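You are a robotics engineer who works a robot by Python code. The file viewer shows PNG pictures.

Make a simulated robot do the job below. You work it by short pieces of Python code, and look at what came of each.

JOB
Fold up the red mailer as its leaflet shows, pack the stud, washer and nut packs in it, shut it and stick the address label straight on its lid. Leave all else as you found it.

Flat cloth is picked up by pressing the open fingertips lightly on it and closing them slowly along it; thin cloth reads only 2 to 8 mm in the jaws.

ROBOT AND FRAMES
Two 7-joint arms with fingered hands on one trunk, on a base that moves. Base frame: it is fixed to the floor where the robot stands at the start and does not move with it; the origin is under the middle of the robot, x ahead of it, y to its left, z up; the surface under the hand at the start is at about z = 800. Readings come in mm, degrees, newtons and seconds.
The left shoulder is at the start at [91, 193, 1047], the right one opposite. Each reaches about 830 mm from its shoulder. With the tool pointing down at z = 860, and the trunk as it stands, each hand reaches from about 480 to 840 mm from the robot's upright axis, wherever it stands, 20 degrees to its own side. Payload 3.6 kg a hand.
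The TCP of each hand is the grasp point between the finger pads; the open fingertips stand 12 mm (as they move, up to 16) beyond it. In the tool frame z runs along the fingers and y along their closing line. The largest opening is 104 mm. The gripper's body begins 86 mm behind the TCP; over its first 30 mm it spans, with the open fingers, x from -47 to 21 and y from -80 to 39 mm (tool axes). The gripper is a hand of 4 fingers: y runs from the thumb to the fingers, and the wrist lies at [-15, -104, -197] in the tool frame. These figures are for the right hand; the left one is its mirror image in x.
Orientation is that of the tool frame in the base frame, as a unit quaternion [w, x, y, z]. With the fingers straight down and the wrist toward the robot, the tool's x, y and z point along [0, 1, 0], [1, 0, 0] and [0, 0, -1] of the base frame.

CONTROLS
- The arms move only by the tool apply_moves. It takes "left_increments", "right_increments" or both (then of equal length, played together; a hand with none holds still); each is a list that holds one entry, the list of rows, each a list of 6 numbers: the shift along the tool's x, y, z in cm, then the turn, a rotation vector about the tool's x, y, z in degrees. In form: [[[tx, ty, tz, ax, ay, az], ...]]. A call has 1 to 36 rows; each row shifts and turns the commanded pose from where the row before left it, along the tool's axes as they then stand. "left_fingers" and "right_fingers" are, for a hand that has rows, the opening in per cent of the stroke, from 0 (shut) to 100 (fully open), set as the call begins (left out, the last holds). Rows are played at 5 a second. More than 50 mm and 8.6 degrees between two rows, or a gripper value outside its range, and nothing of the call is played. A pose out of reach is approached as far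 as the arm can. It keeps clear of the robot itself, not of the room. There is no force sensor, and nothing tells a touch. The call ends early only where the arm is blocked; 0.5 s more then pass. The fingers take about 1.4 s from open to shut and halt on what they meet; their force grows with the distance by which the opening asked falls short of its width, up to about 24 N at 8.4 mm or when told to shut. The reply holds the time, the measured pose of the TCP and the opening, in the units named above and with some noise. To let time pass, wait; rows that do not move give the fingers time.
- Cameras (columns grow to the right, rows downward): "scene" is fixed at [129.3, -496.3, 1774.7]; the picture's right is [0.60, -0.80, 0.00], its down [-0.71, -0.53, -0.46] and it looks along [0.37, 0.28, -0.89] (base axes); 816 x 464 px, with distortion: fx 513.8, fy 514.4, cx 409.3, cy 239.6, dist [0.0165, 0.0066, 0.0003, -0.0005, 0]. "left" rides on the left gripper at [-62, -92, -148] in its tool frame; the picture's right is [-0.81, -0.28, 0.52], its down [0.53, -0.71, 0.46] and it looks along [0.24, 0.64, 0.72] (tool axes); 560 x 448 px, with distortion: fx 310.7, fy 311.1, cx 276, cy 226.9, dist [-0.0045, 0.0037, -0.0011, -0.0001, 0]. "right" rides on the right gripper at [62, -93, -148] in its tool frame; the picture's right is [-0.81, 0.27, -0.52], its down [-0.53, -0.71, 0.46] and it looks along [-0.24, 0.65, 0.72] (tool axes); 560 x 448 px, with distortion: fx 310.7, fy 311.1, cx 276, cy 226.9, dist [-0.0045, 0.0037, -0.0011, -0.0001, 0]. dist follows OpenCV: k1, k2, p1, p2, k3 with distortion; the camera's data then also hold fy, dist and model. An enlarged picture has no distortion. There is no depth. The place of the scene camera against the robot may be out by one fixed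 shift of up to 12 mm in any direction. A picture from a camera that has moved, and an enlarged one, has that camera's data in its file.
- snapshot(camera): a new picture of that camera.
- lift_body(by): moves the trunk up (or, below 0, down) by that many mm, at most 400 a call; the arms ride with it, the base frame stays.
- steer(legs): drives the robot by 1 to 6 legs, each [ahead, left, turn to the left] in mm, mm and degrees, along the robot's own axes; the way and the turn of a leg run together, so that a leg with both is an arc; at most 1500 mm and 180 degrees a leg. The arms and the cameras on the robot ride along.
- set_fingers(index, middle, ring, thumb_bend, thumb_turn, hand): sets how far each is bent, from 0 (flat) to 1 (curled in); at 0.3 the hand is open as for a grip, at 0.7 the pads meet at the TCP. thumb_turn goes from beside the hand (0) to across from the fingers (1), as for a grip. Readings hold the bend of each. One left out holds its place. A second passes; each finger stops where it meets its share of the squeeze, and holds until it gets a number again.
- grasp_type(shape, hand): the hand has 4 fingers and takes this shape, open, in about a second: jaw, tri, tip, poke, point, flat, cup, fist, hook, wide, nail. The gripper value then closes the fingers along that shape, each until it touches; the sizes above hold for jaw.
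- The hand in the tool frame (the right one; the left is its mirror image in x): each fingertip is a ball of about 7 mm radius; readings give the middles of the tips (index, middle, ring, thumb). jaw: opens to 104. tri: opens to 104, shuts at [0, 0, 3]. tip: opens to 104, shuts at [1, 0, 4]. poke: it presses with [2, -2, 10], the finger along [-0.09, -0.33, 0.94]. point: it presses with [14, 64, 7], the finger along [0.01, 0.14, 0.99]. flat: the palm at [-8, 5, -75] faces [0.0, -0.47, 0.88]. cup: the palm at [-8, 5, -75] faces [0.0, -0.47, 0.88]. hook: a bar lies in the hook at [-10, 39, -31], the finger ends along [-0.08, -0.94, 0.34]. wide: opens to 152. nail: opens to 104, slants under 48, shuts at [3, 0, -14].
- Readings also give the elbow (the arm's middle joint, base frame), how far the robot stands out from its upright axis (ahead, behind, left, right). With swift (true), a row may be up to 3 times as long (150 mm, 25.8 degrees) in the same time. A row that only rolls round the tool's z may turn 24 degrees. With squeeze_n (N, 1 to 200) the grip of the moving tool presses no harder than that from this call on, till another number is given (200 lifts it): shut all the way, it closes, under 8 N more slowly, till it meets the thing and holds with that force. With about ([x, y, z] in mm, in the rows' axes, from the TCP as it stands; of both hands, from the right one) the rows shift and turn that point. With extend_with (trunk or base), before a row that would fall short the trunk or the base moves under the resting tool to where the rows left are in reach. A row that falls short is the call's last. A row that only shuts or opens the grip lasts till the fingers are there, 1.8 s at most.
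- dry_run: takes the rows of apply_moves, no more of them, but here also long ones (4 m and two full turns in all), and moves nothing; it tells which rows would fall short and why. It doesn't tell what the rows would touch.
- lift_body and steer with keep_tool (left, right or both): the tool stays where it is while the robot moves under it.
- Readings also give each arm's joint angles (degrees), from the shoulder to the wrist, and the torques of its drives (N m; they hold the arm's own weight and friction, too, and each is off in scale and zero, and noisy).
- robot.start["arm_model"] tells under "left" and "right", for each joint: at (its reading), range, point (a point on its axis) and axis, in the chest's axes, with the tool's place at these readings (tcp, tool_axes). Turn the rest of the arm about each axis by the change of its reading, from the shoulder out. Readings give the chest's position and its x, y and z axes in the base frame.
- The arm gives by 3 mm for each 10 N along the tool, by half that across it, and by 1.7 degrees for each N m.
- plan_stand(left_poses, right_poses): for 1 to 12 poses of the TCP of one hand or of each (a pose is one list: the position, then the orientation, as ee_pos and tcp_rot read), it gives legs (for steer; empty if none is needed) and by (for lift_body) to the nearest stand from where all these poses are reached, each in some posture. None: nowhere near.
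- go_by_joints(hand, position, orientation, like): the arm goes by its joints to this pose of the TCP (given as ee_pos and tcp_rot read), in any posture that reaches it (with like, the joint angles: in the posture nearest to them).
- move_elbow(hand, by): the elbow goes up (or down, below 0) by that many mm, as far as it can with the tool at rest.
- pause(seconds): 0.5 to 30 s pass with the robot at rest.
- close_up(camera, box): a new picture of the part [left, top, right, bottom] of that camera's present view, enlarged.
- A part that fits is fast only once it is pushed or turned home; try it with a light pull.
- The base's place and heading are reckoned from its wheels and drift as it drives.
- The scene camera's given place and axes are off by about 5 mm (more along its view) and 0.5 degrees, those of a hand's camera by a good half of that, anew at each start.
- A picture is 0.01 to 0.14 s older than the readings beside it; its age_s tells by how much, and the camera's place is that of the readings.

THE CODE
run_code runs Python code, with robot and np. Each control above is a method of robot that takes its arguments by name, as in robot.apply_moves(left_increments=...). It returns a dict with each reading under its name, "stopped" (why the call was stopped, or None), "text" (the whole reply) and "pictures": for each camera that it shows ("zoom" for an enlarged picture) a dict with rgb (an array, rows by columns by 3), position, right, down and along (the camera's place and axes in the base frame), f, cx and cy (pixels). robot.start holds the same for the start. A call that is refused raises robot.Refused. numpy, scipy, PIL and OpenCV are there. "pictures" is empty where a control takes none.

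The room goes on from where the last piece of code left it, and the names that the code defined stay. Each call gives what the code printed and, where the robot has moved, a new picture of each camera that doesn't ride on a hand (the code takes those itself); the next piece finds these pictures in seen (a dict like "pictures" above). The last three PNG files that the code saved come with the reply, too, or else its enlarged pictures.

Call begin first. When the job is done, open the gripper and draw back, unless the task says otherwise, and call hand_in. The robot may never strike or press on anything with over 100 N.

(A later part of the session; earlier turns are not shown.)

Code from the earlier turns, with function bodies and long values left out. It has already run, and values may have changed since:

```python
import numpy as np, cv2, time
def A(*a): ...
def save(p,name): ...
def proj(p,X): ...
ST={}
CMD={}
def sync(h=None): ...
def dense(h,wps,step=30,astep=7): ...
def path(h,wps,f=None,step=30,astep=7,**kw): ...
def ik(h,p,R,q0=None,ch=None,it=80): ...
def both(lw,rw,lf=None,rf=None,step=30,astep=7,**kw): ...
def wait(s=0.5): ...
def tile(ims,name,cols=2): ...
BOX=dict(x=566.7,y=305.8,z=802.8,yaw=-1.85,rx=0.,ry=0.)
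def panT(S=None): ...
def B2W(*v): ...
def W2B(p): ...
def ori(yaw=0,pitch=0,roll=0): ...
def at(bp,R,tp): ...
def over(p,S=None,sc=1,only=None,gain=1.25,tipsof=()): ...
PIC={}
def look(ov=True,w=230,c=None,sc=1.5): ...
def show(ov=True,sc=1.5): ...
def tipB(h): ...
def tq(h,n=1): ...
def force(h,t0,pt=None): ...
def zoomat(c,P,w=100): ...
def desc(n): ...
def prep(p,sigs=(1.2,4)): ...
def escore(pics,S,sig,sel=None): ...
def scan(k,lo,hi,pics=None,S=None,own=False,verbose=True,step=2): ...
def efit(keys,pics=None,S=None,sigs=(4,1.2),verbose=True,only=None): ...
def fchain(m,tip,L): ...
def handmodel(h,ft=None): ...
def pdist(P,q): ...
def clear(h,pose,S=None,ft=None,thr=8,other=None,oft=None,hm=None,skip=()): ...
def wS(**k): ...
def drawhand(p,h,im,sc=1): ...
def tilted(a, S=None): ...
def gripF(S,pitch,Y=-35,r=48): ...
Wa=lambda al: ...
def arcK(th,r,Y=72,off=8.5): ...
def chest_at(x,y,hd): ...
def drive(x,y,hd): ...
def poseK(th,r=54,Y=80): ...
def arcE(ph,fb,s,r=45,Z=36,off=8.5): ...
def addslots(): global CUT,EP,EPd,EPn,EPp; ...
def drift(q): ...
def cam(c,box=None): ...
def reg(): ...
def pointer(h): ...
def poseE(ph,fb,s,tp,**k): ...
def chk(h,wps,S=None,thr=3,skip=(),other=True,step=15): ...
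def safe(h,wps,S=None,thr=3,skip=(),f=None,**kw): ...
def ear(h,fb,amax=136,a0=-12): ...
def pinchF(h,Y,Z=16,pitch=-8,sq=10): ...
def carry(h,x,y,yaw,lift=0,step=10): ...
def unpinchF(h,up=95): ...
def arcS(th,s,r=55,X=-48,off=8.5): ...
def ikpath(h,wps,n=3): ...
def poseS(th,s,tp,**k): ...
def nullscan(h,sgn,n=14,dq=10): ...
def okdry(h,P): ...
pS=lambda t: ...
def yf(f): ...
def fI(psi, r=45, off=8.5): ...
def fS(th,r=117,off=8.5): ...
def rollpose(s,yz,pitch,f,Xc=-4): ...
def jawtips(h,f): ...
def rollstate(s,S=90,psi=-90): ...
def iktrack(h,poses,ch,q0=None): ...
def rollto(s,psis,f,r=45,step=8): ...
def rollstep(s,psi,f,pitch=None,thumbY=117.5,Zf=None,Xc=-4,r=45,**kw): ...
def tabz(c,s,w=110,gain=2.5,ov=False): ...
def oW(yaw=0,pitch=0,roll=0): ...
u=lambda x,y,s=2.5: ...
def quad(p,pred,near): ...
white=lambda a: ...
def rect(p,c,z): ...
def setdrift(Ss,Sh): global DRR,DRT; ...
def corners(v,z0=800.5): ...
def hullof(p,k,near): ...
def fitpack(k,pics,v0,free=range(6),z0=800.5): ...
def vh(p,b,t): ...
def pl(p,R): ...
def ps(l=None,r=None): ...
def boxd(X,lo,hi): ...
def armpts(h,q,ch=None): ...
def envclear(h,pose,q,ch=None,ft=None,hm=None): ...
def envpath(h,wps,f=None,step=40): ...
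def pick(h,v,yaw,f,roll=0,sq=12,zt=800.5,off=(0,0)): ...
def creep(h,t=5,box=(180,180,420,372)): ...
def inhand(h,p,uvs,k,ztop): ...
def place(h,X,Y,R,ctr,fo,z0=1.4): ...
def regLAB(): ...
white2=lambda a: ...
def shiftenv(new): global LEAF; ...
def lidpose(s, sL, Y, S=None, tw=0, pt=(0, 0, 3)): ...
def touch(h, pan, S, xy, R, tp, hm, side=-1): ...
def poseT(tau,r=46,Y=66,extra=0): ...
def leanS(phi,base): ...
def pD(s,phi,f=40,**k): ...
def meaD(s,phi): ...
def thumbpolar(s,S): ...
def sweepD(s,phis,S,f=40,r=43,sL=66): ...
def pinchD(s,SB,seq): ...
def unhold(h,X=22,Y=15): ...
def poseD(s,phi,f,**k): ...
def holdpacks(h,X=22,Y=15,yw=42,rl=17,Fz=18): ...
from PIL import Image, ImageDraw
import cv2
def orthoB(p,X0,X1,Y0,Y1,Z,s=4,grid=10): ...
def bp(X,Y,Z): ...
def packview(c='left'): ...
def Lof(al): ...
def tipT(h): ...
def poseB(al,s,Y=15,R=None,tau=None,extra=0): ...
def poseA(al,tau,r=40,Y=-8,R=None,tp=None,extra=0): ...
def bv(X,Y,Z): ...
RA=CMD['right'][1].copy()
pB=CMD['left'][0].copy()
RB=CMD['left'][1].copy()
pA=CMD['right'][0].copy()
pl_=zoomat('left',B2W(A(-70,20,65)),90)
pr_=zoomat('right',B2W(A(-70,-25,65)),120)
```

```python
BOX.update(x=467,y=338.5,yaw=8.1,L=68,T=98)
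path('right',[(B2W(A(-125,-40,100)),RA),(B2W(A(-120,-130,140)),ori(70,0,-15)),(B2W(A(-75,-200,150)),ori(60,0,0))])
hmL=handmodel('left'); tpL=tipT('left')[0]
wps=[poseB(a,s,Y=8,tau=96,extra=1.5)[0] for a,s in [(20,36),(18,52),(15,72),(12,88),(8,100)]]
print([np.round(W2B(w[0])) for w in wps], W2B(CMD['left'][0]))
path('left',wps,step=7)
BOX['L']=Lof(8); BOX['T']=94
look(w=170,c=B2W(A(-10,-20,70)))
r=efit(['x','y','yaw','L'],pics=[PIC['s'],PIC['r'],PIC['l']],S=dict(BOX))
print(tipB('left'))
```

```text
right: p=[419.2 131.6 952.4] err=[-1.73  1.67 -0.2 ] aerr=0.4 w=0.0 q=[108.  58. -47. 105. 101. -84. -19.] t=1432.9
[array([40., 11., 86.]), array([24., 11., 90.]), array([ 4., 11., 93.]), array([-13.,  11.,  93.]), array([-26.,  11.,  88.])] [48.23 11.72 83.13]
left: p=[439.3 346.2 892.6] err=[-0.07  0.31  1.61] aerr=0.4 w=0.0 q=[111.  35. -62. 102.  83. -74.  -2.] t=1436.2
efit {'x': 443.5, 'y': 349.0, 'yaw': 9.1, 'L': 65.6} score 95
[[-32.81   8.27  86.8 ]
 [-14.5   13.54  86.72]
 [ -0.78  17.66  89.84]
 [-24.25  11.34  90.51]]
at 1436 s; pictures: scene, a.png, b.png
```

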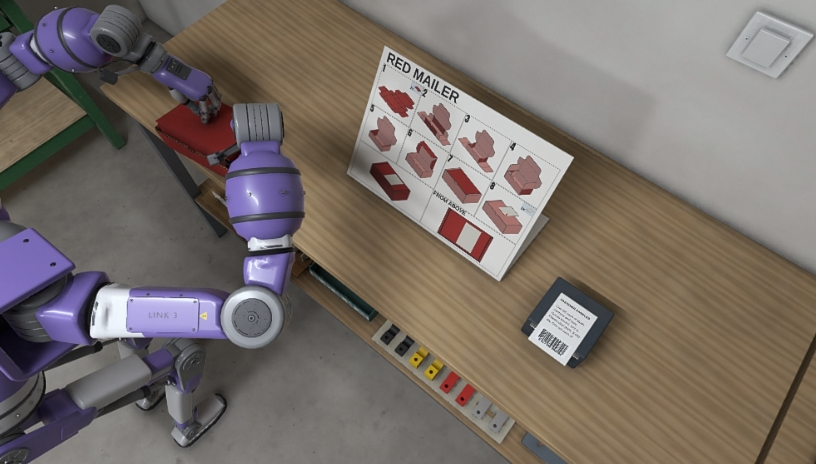

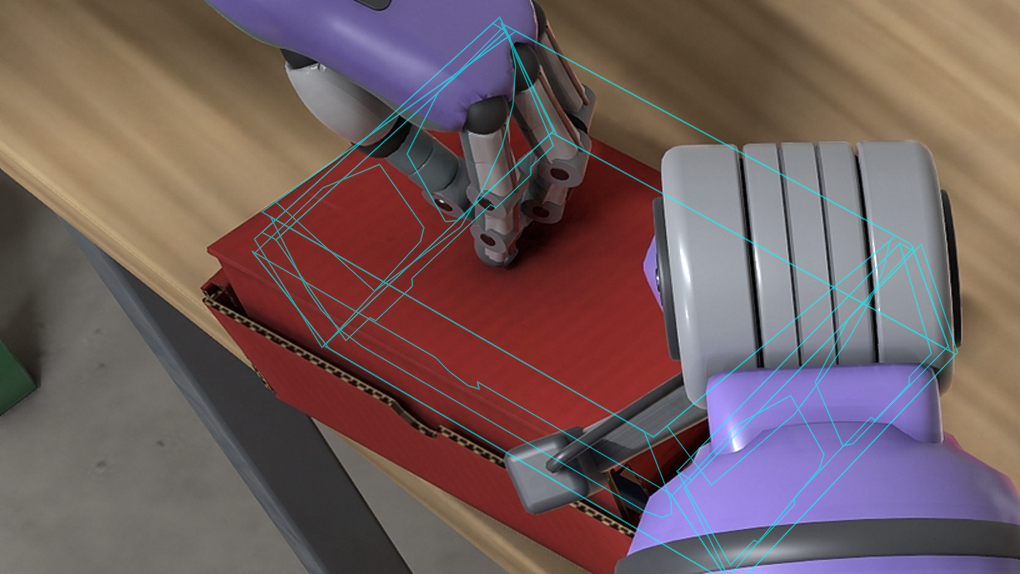

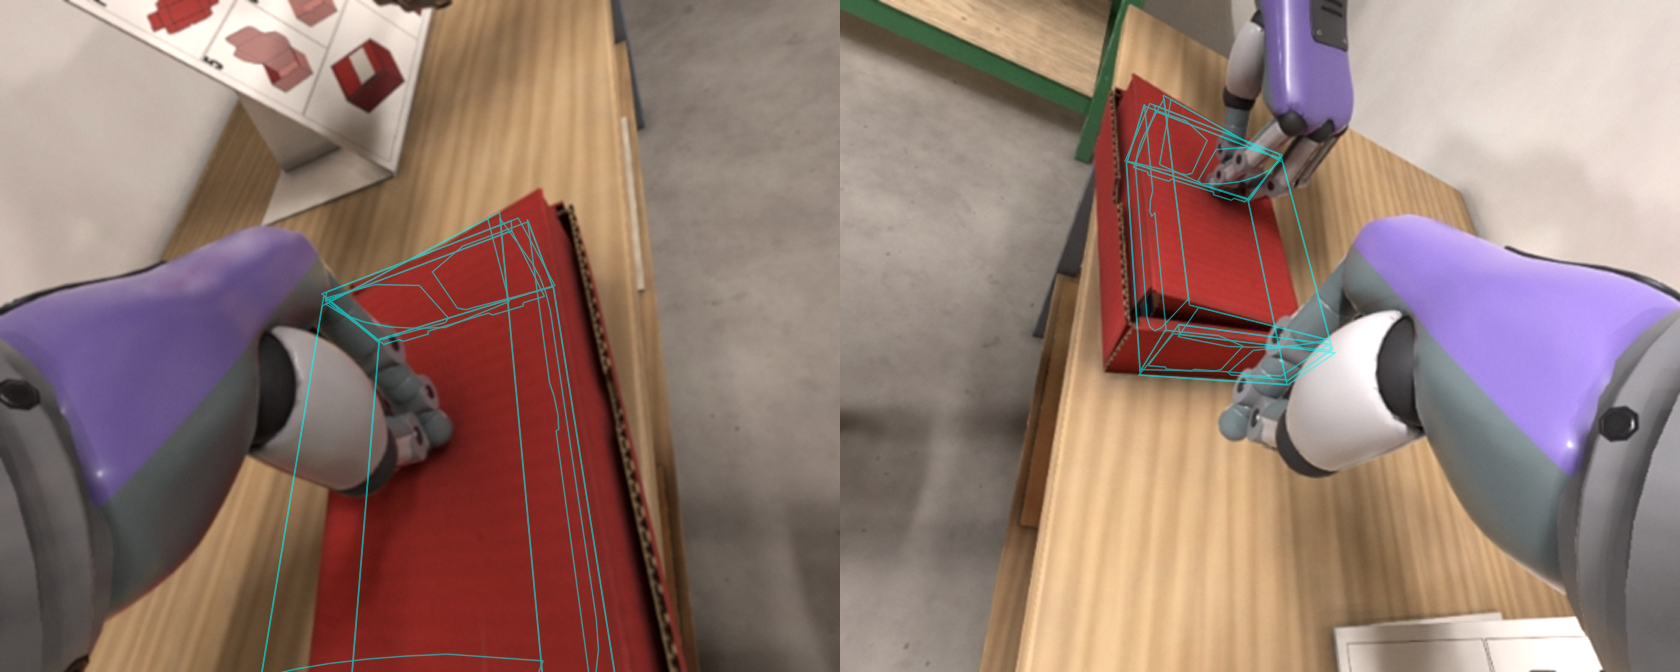

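```python
BOX.update(x=439,y=336,yaw=8.5,L=Lof(11),T=94)
r=efit(['x','y','yaw','L'],pics=[PIC['s'],PIC['r'],PIC['l']],S=dict(BOX))
BOX.update({k:r[k] for k in ['x','y','yaw','L']}) if 'x' in r else print(r)
show(); print(tipB('left'))
```

```text
efit {'x': 443.7, 'y': 346.1, 'yaw': 9.0, 'L': 67.1} score 94
[[-10.86  -2.39  86.8 ]
 [  7.53   2.59  86.72]
 [ 21.31   6.5   89.84]
 [ -2.25   0.55  90.51]]
at 1436 s; pictures: a.png, b.png
```

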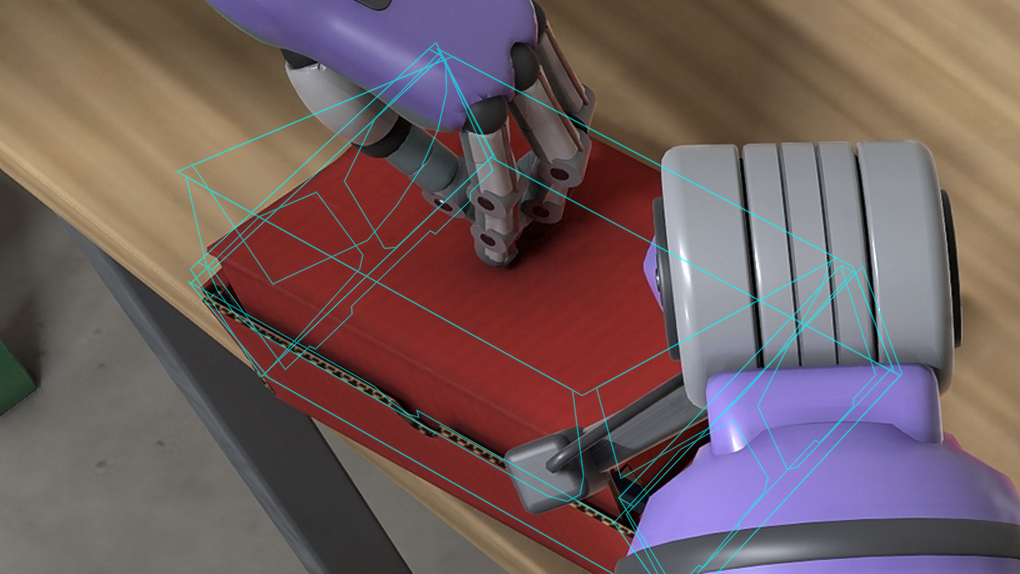

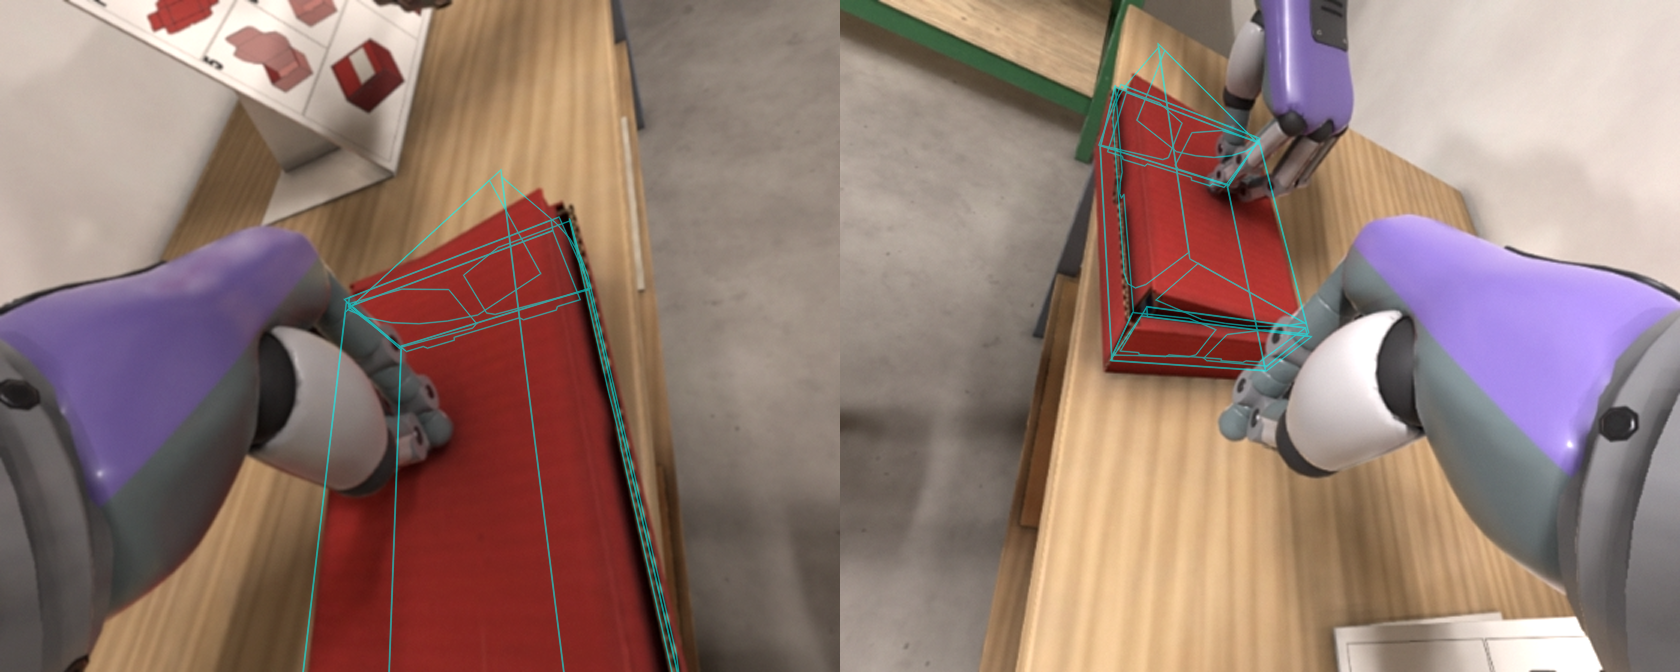

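```python
from scipy.optimize import least_squares
print(PIC['s']['rgb'].shape)
def pfit(obs,keys,S=None):
    S=dict(BOX if S is None else S)
    def res(v):
        S2=dict(S); S2.update(dict(zip(keys,v))); out=[]
        T_=panT(S2)
        for c,px,pan,xyz in obs:
            p=PIC[c]; t,Rp=T_[pan]; W=t+Rp@A(*xyz)
            uv=np.asarray(proj(p,W[None]))[0][:2]
            dist=np.dot(W-np.array(p['position']),np.array(p['along']))
            out+=list((uv-np.array(px))*dist/p['f'])
        return np.array(out)
    r=least_squares(res,[S[k] for k in keys])
    S.update(dict(zip(keys,r.x)))
    print('pfit',{k:round(S[k],1) for k in keys},'res mm',np.round(r.fun,1))
    return S
def Lp(x,y): return ((x+0.5)/1.5-0.5,(y+0.5)/1.5-0.5)
def Rp_(x,y): return Lp(x-840,y)
def Sp(x,y):
    k=1020/PIC['s']['rgb'].shape[1]; return ((x+0.5)/k-0.5,(y+0.5)/k-0.5)
obs=[('r',Rp_(1104,371),'B',(-67.5,-109,-1.4)),('r',Rp_(1116,89),'F',(-130.7,104.7,0)),('r',Rp_(1133,74),'L',(261.7,97,-1.4)),('r',Rp_(1152,290),'L',(261.7,-97,-1.4)),
     ('l',Lp(572,206),'F',(-130.7,-104.7,0)),('l',Lp(541,188),'L',(261.7,-97,-1.4)),('l',Lp(352,288),'Pr',(63.5,-172.3,-1.4)),
     ('s',Sp(203,297),'F',(-130.7,104.7,0)),('s',Sp(207,249),'L',(261.7,97,-1.4))]
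BOX.update(x=439,y=336,yaw=8.5,L=Lof(11),T=94)
S=pfit(obs,['x','y','yaw','L','F']); BOX.update(S); show(); print(tipB('left'))
```

```text
(459, 816, 3)
pfit {'x': np.float64(441.8), 'y': np.float64(338.1), 'yaw': np.float64(8.8), 'L': np.float64(79.8), 'F': np.float64(86.4)} res mm [ 0.7  0.5 -1.9  1.  -0.2  0.7  1.7  0.9 -0.8  0.1  1.1  1.   0.7 -2.4 -1.2 -2.3 -1.8 -1.1]
[[-7.72  5.16 86.8 ]
 [10.65 10.21 86.72]
 [24.42 14.16 89.84]
 [ 0.88  8.13 90.51]]
at 1436 s; pictures: a.png, b.png
```

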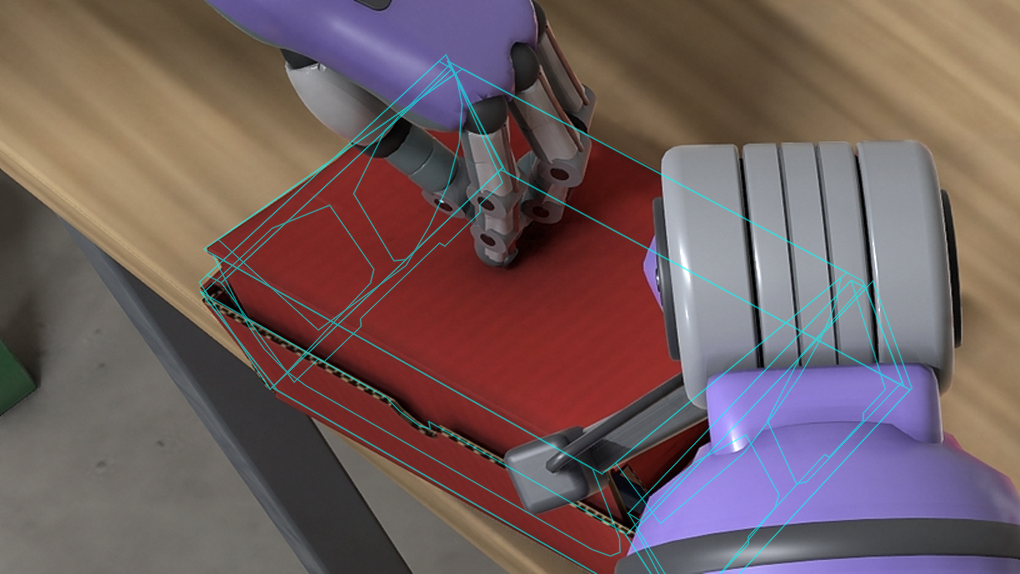

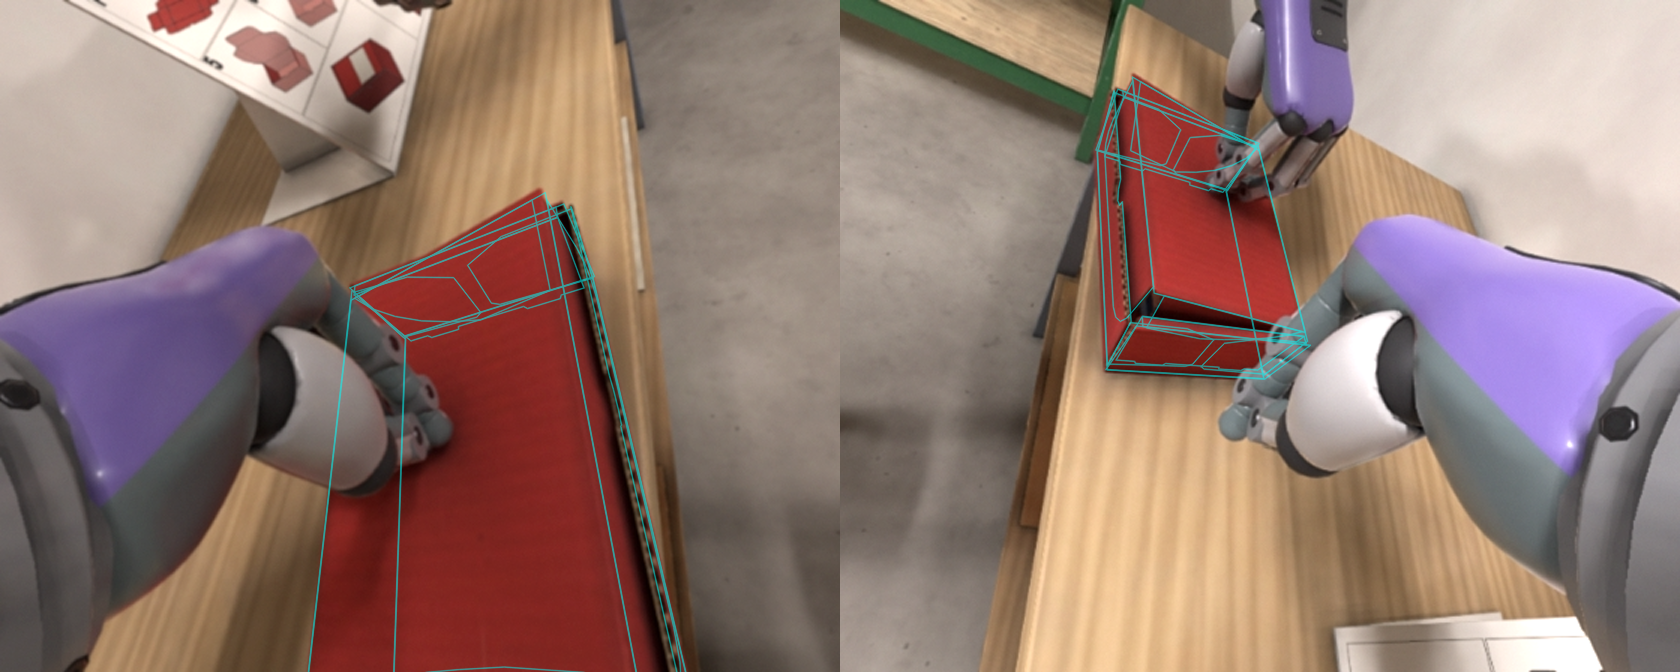

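```python
pB=CMD['left'][0].copy(); RB=CMD['left'][1].copy()
t0=tq('left',3)
for dz in (-5,-9,-12,-14):
    path('left',[(pB+bv(0,0,dz),RB)],step=3)
    print(dz,tipB('left')[:2,2],force('left',t0))
BOX['L']=Lof(0); BOX['T']=90
look(w=170,c=B2W(A(-10,-20,70)))
```

```text
left: p=[438.6 346.6 889.9] err=[-0.77  0.71  3.91] aerr=0.4 w=0.0 q=[111.  35. -63. 102.  83. -74.  -2.] t=1437.8
-5 [84.1  84.02] [-1.53  0.84  1.4 ]
left: p=[440.2 347.8 884.5] err=[0.83 1.91 2.51] aerr=0.4 w=0.0 q=[110.  35. -63. 103.  82. -73.  -2.] t=1438.6
-9 [78.7  78.62] [-1.32  0.89  1.31]
left: p=[439.5 345.9 882. ] err=[0.13 0.01 3.01] aerr=0.4 w=0.0 q=[110.  35. -63. 103.  82. -73.  -2.] t=1439.1
-12 [76.2  76.12] [-1.12  0.28  0.18]
left: p=[438.5 346.6 880.1] err=[-0.87  0.71  3.11] aerr=0.4 w=0.0 q=[110.  35. -63. 103.  82. -73.  -2.] t=1439.7
-14 [74.3  74.22] [-0.68  0.24  0.67]
at 1440 s; pictures: scene, a.png, b.png
```

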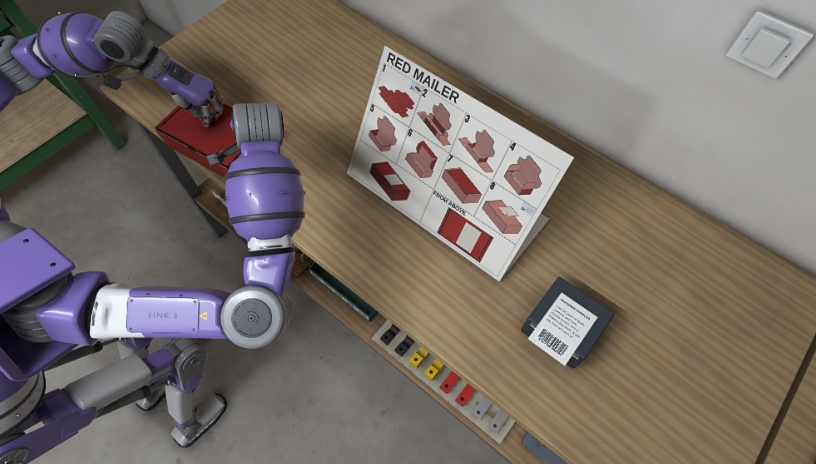

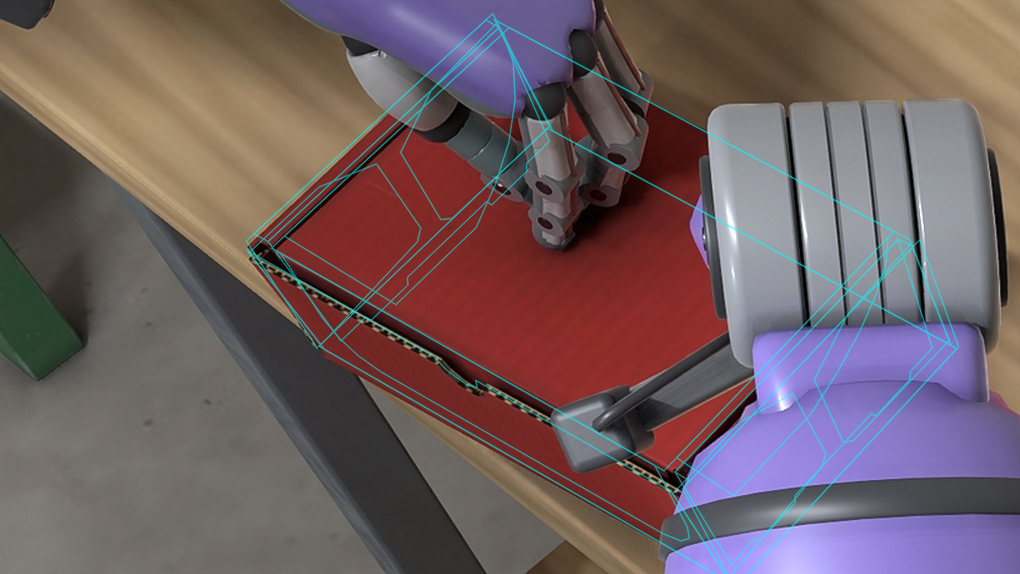

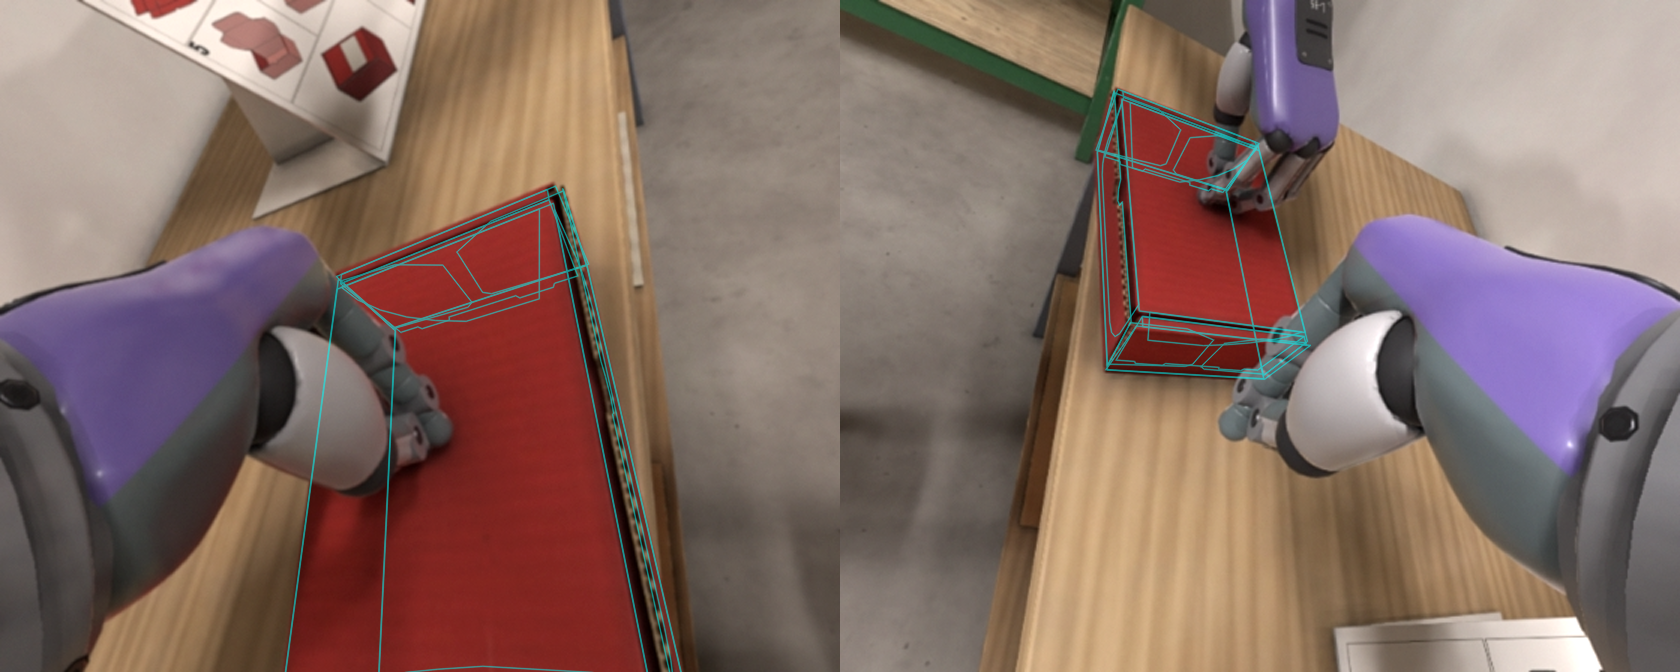

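```python
for dz in (-16,-18,-20,-22):
    path('left',[(pB+bv(0,0,dz),RB)],step=3)
    F_=force('left',t0)
    print(dz,tipB('left')[:2,2],F_)
    if F_[2]>4.5: break
pl_=zoomat('right',B2W(A(-40,-100,60)),70); pr_=zoomat('right',B2W(A(-40,100,60)),70); ps_=zoomat('scene',B2W(A(-50,60,60)),90)
tile([pl_['rgb'],pr_['rgb'],ps_['rgb']],'c.png',cols=3) if False else tile([Image.fromarray(x['rgb']) for x in (pl_,pr_,ps_)],'c.png',cols=3)
```

```text
left: p=[439.  346.  877.7] err=[-0.37  0.11  2.71] aerr=0.4 w=0.0 q=[110.  35. -63. 103.  82. -72.  -2.] t=1440.3
-16 [71.88 71.84] [-0.79  0.85  1.58]
left: p=[439.1 346.8 877.7] err=[-0.27  0.91  4.71] aerr=0.4 w=0.0 q=[109.  35. -63. 103.  81. -72.  -2.] t=1440.8
-18 [71.88 71.84] [-0.49  0.46  3.21]
left: p=[439.2 346.7 877.5] err=[-0.17  0.81  6.51] aerr=0.4 w=0.0 q=[109.  35. -63. 103.  81. -72.  -2.] t=1441.3
-20 [71.67 71.67] [-0.95  1.75  7.65]
Traceback (most recent call last):
  File "code216", line 7, in <module>
    tile([pl_['rgb'],pr_['rgb'],ps_['rgb']],'c.png',cols=3) if False else tile([Image.fromarray(x['rgb']) for x in (pl_,pr_,ps_)],'c.png',cols=3)
                                                                          ~~~~^^^^^^^^^^^^^^^^^^^^^^^^^^^^^^^^^^^^^^^^^^^^^^^^^^^^^^^^^^^^^^^^^^^
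AttributeError: 'Image' object has no attribute 'shape'. Did you mean: 'save'?
at 1441 s; pictures: scene, 2411_zoom.png, 2413_zoom.png, 2415_zoom.png
```

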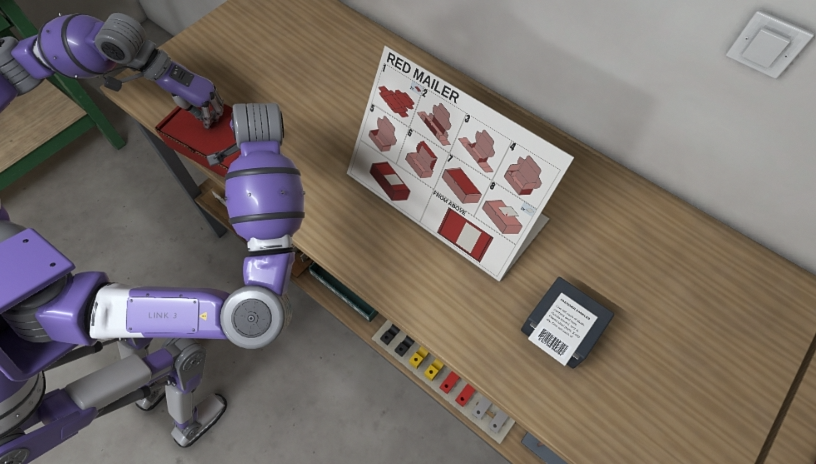

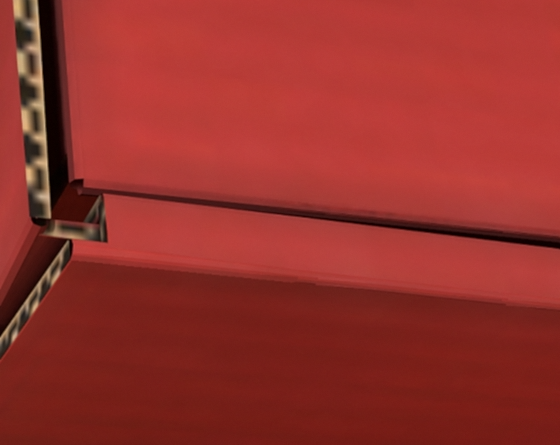

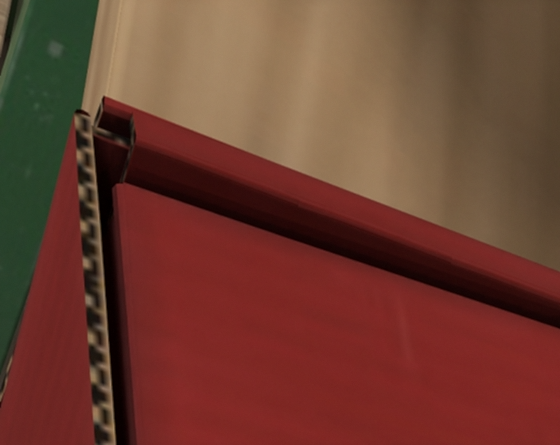

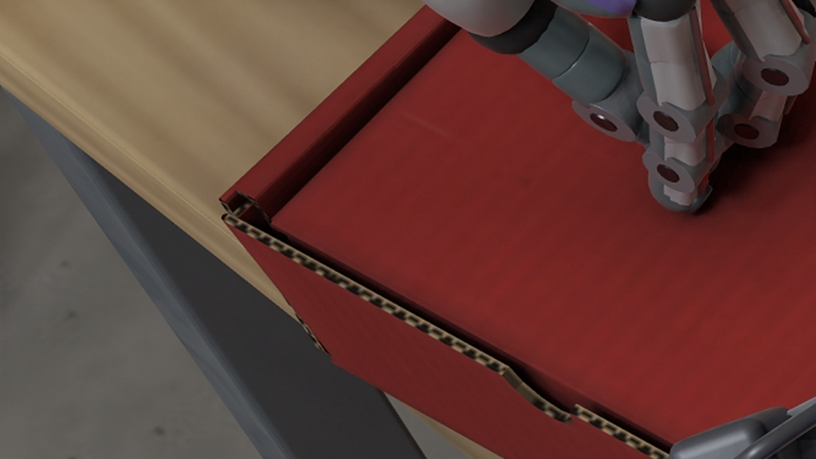

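```python
wait(1.0)
path('left',[(pB+bv(0,0,dz),RB) for dz in (-16,-12,-8,-4,0,6)],step=2.5)
wait(1.0)
look(w=170,c=B2W(A(-10,-20,70)))
pl_=zoomat('right',B2W(A(-40,-100,60)),70); pr_=zoomat('right',B2W(A(-40,100,60)),70); ps_=zoomat('scene',B2W(A(-50,60,60)),90)
def row(ps,name,h=448):
    ims=[Image.fromarray(np.asarray(x['rgb'] if isinstance(x,dict) else x).astype(np.uint8)) for x in ps]
    ims=[i.resize((int(i.width*h/i.height),h),Image.LANCZOS) for i in ims]
    W=Image.new('RGB',(sum(i.width for i in ims),h)); x=0
    for i in ims: W.paste(i,(x,0)); x+=i.width
    W.save(name)
row([pl_,pr_,ps_],'c.png'); print(tipB('left'))
```

```text
left: p=[440.1 346.8 898.8] err=[0.73 0.91 1.81] aerr=0.3 w=0.0 q=[112.  35. -62. 102.  83. -75.  -1.] t=1445.3
[[-6.94  5.67 92.7 ]
 [11.44 10.66 92.62]
 [25.22 14.58 95.74]
 [ 2.51  7.42 95.61]]
at 1446 s; pictures: scene, a.png, b.png, c.png
```

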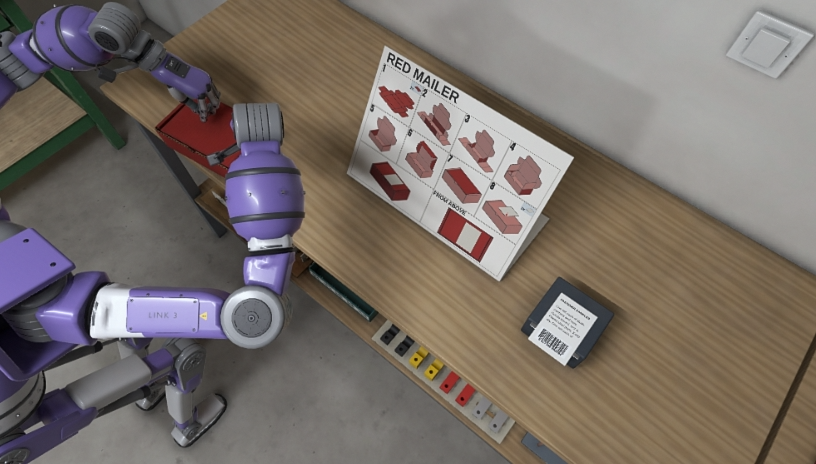

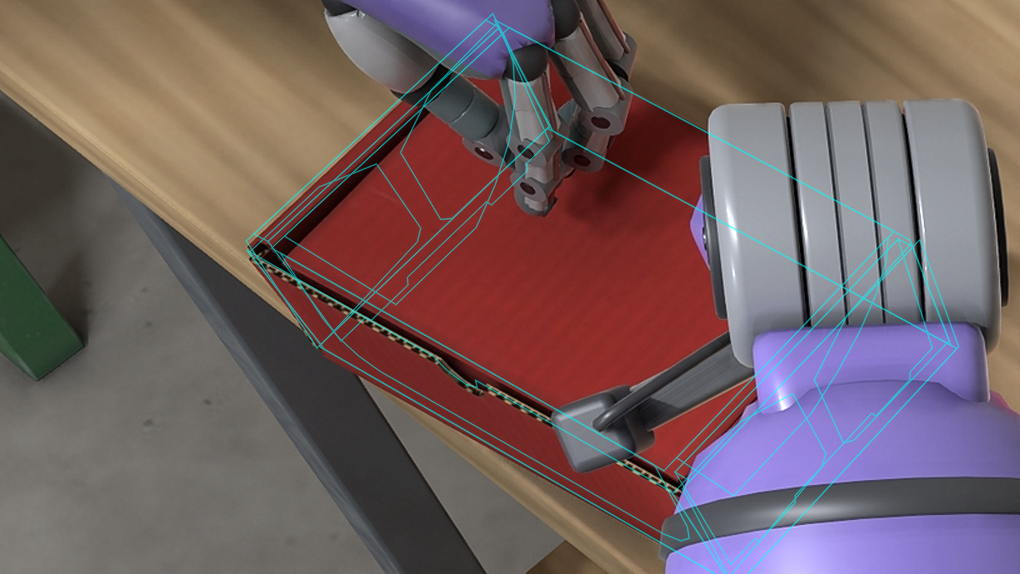

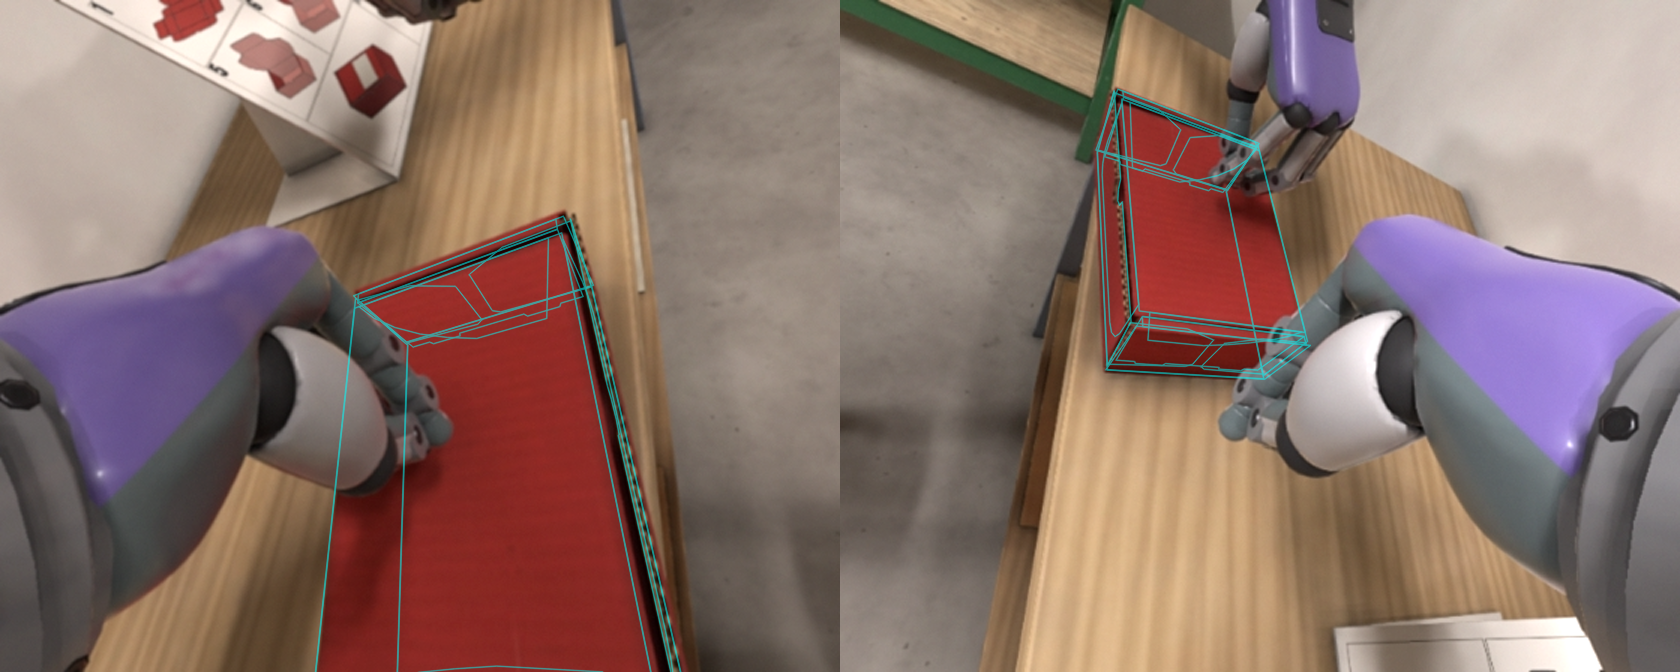

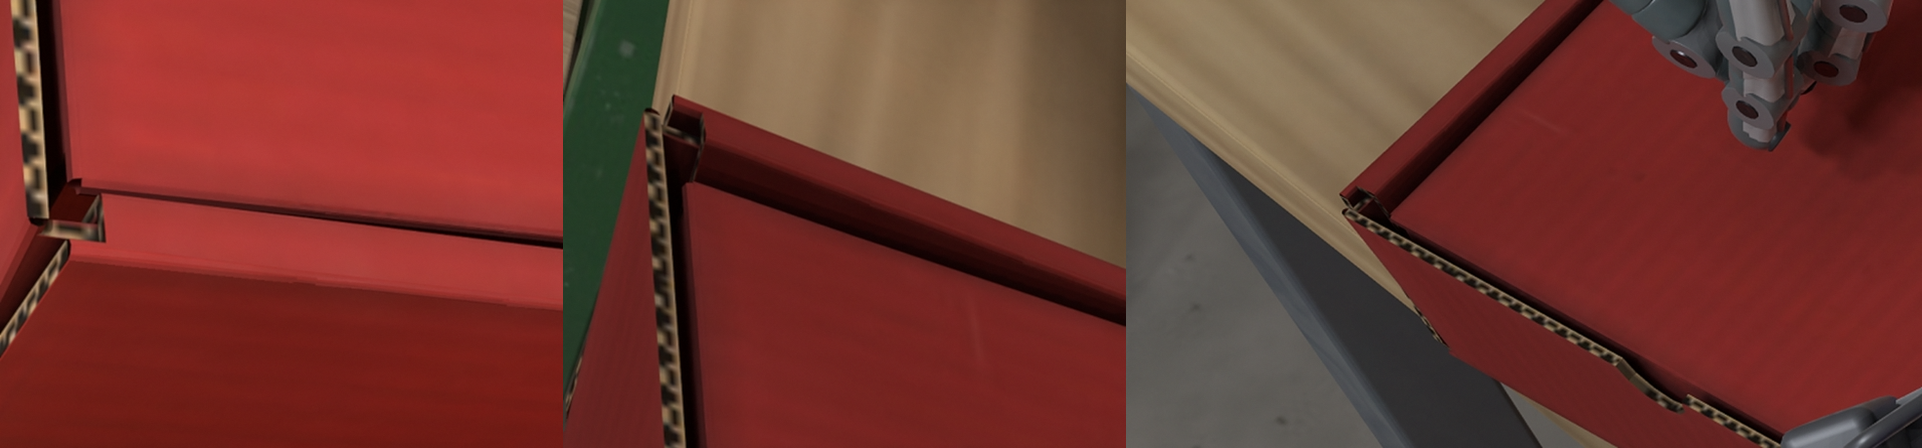

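```python
a0=zoomat('right',B2W(A(-40,100,60)),70)
robot.pause(seconds=20); sync() if False else None
a1=zoomat('right',B2W(A(-40,100,60)),70)
row([a0,a1],'c.png')
p=cam('scene',[420,175,550,275]); save(p,'d.png')
p=cam('scene',[345,125,475,225]); save(p,'e.png')
```

```text
at 1466 s; pictures: scene, c.png, d.png, e.png
```

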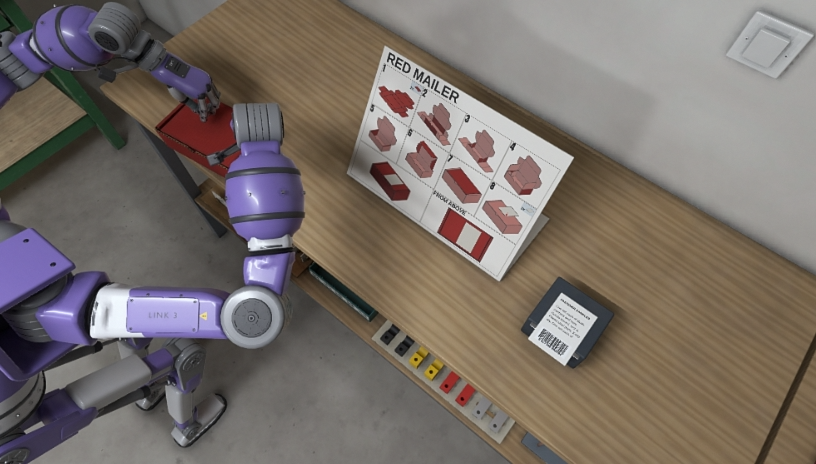

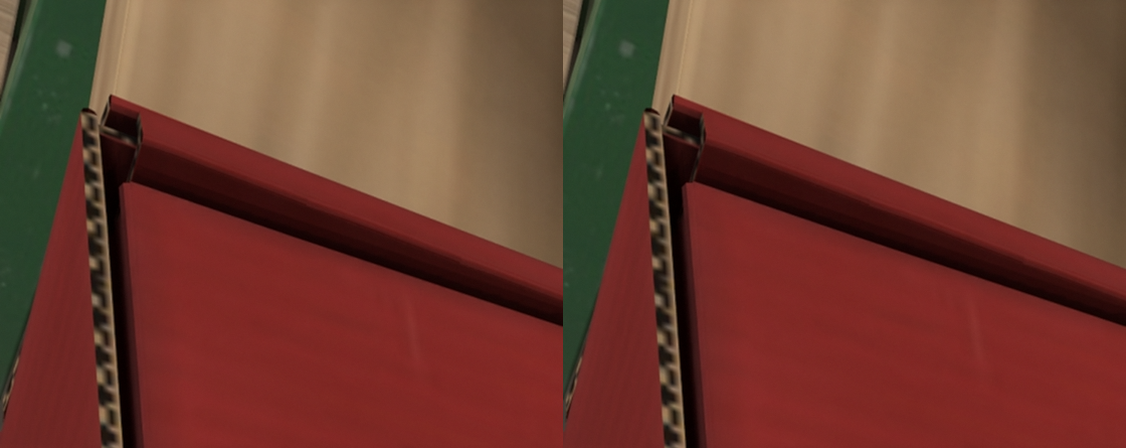

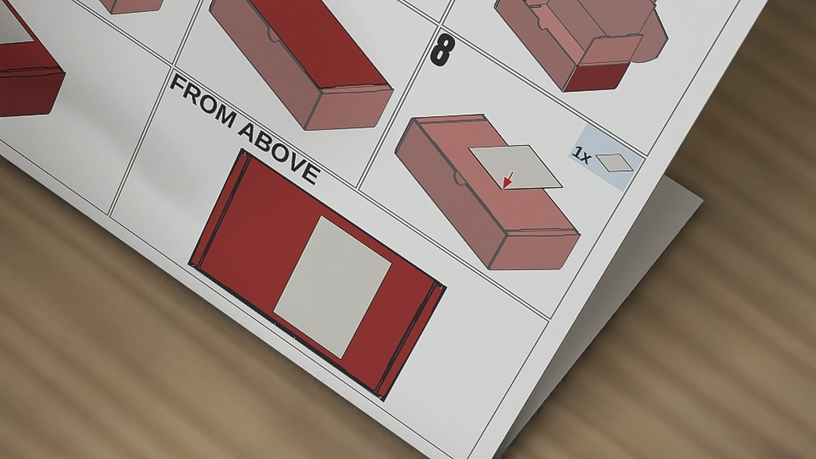

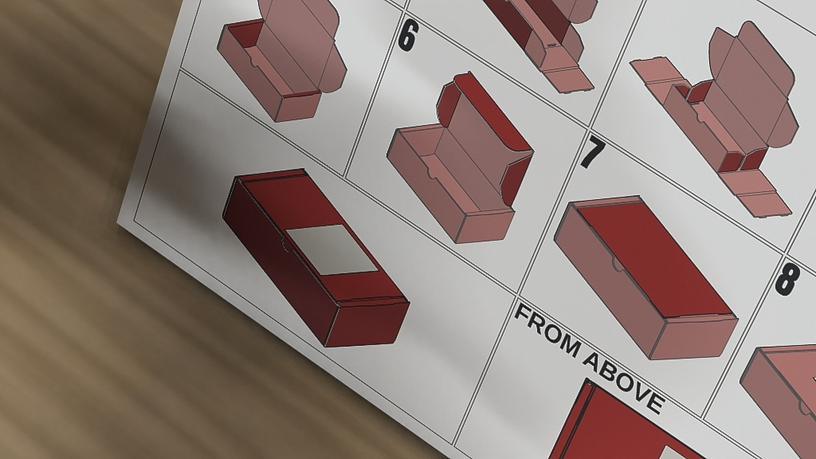

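```python
src=np.float32([(243,149),(446,286),(384,401),(189,264)]); dst=np.float32([(68,109),(68,-109),(-68,-109),(-68,109)])
H=cv2.getPerspectiveTransform(src,dst)
q=cv2.perspectiveTransform(np.float32([[(321,214),(391,263),(343,359),(273,311)]]),H)[0]; print(q,q.mean(0))
BOX.update(L=Lof(-1.5),T=90)
tRr=tipT('right')[2]; tLr=tipT('left')[2]; hmL=handmodel('left'); hmR=handmodel('right')
def pushpose(h,X,Y,Z,B=None):
    old=dict(BOX)
    if B: BOX.update(B)
    R=ori(80,0,-22) if h=='right' else ori(-80,0,22)
    p=at((X,Y,Z),R,tRr if h=='right' else tLr)
    BOX.update(old)
    return (p if not isinstance(p,tuple) else p[0],R)
TB=dict(x=497,y=336,yaw=1.8)
for h,s in (('left',1),('right',-1)):
    for X,B in ((-95,None),(-77,None),(-77,TB)):
        P=pushpose(h,X,72*s,34,B); q=ik(h,*P)
        old=dict(BOX); 
        if B: BOX.update(B)
        c=clear(h,P,wS(),thr=6,hm=hmL if s>0 else hmR); BOX.update(old)
        tl=(P[0]+tipT(h)@P[1].T)[:,2].min()-7-801
        print(h,np.round(P[0]),np.round(q[0]),np.round(q[1:],1),c,'above table',round(tl))
```

```text
[[ 57.36  18.39]
 [ 55.99 -57.22]
 [-56.27 -58.89]
 [-57.18  18.19]] [ -0.03 -19.88]
left [313. 390. 827.] [ 98.  55. -68. 144.  55. -68.   6.] [1.5 0.4] {} above table 13
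left [331. 393. 827.] [ 99.  55. -68. 141.  56. -67.   3.] [0. 0.] {'F:ring1': -0.3, 'F:ring3': -0.9, 'F:ring2': -1.9, 'L:ring1': 5.2, 'L:ring2': 5.5, 'T:ring1': 5.2, 'T:ring3': 3.7, 'T:ring2': 2.7} above table 13
left [393. 404. 827.] [ 99.  53. -64. 125.  69. -61. -19.] [0. 0.] {'F:ring1': -0.3, 'F:ring3': -0.9, 'F:ring2': -1.9, 'L:ring1': 5.2, 'L:ring2': 5.5, 'T:ring1': 5.2, 'T:ring3': 3.7, 'T:ring2': 2.7} above table 13
right [334. 250. 827.] [ 93.  56. -60. 138.  67. -64. -16.] [0. 0.] {} above table 15
right [351. 253. 827.] [ 94.  54. -60. 134.  68. -64. -18.] [0. 0.] {'F:ring1': 0.2, 'F:ring3': -0.7, 'F:ring2': -1.7, 'L:ring1': 5.7, 'L:ring2': 6.0, 'T:ring1': 5.7, 'T:ring3': 3.8, 'T:ring2': 2.8} above table 15
right [397. 262. 827.] [ 97.  49. -63. 126.  64. -65. -13.] [0. 0.] {'F:ring1': 0.2, 'F:ring3': -0.7, 'F:ring2': -1.7, 'L:ring1': 5.7, 'L:ring2': 6.0, 'T:ring1': 5.7, 'T:ring3': 3.8, 'T:ring2': 2.8} above table 15
at 1466 s; pictures: none, as the robot has not moved
```

```python
def pushpose(h,X,Y,Z,B=None):
    old=dict(BOX)
    if B: BOX.update(B)
    R=ori(85,0,-26) if h=='right' else ori(-85,0,26)
    p=at((X,Y,Z),R,tRr if h=='right' else tLr)
    BOX.update(old)
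    return (p if not isinstance(p,tuple) else p[0],R)
pl,Rl=pushpose('left',-88,72,36); pr,Rr=pushpose('right',-88,-72,36)
lw=[(B2W(A(-10,40,125)),RB),(pl+bv(5,0,75),Rl),(pl+bv(-2,0,40),Rl),(pl,Rl)]
rw=[(B2W(A(-105,-140,125)),ori(75,0,-15)),(pr+bv(-5,0,60),Rr),(pr,Rr)]
print(okdry('left',dense('left',lw)),okdry('right',dense('right',rw)))
print(chk('left',lw,wS(),3),chk('right',rw,wS(),3))
```

```text
left hand would fall short: row 9 (row 9: joint 4 at its end (1 is at the shoulder); short by 16.0 mm and 0.0 degrees; another posture of the arm reac every row is in reach
{} {}
at 1466 s; pictures: scene
```

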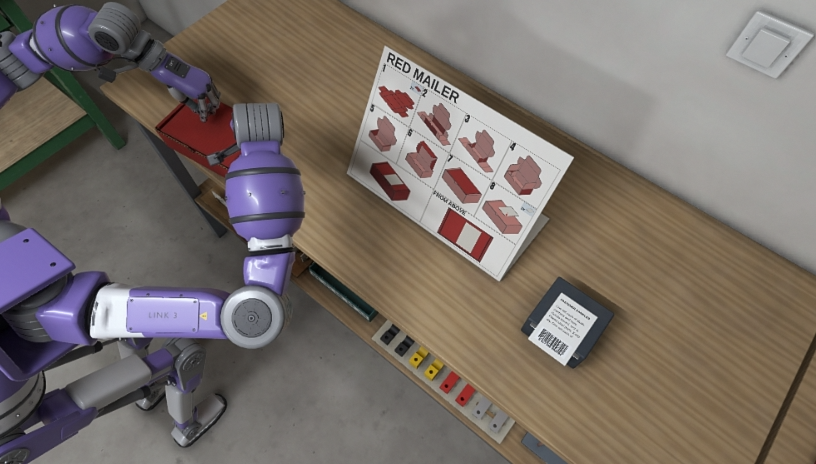

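```python
path('left',[(B2W(A(0,40,135)),RB)])
print(ST.keys() if isinstance(ST,dict) else type(ST))
drive(-148,293,3.2)
lw=[(pl+bv(5,0,85),Rl),(pl+bv(-2,0,40),Rl),(pl,Rl)]
rw=[(B2W(A(-105,-140,125)),ori(75,0,-15)),(pr+bv(-5,0,60),Rr),(pr,Rr)]
print(okdry('left',dense('left',lw)),okdry('right',dense('right',rw)))
print(chk('left',lw,wS(),3),chk('right',rw,wS(),3))
look(w=170,c=B2W(A(-10,-20,70)))
```

```text
left: p=[435.8 379.2 939.4] err=[0.16 1.53 1.8 ] aerr=0.3 w=0.0 q=[115.  38. -59. 102.  89. -78.  -4.] t=1467.2
dict_keys(['stopped', 'clock', 'left_ee_pos', 'left_tcp_rot', 'left_grip_width', 'left_shape', 'left_bend', 'left_fingertips', 'left_joint angles', 'left_joint torques', 'left_elbow', 'right_ee_pos', 'right_tcp_rot', 'right_grip_width', 'right_shape', 'right_bend', 'right_fingertips', 'right_joint angles', 'right_joint torques', 'right_elbow', 'trunk travel left (down, up)', 'robot x, y, heading', 'stands out', 'chest position', 'chest axes', "left joints allow a turn about the tool's z of", 'left hand out of reach, approached as far as the arm can', "right joints allow a turn about the tool's z of", 'right hand out of reach, approached as far as the arm can'])
drive None [] [-151.3, 296.8, 2.9] [589.0, 289.0, 443.0, 525.0]
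every row is in reach every row is in reach
{} {}
at 1468 s; pictures: scene, a.png, b.png
```

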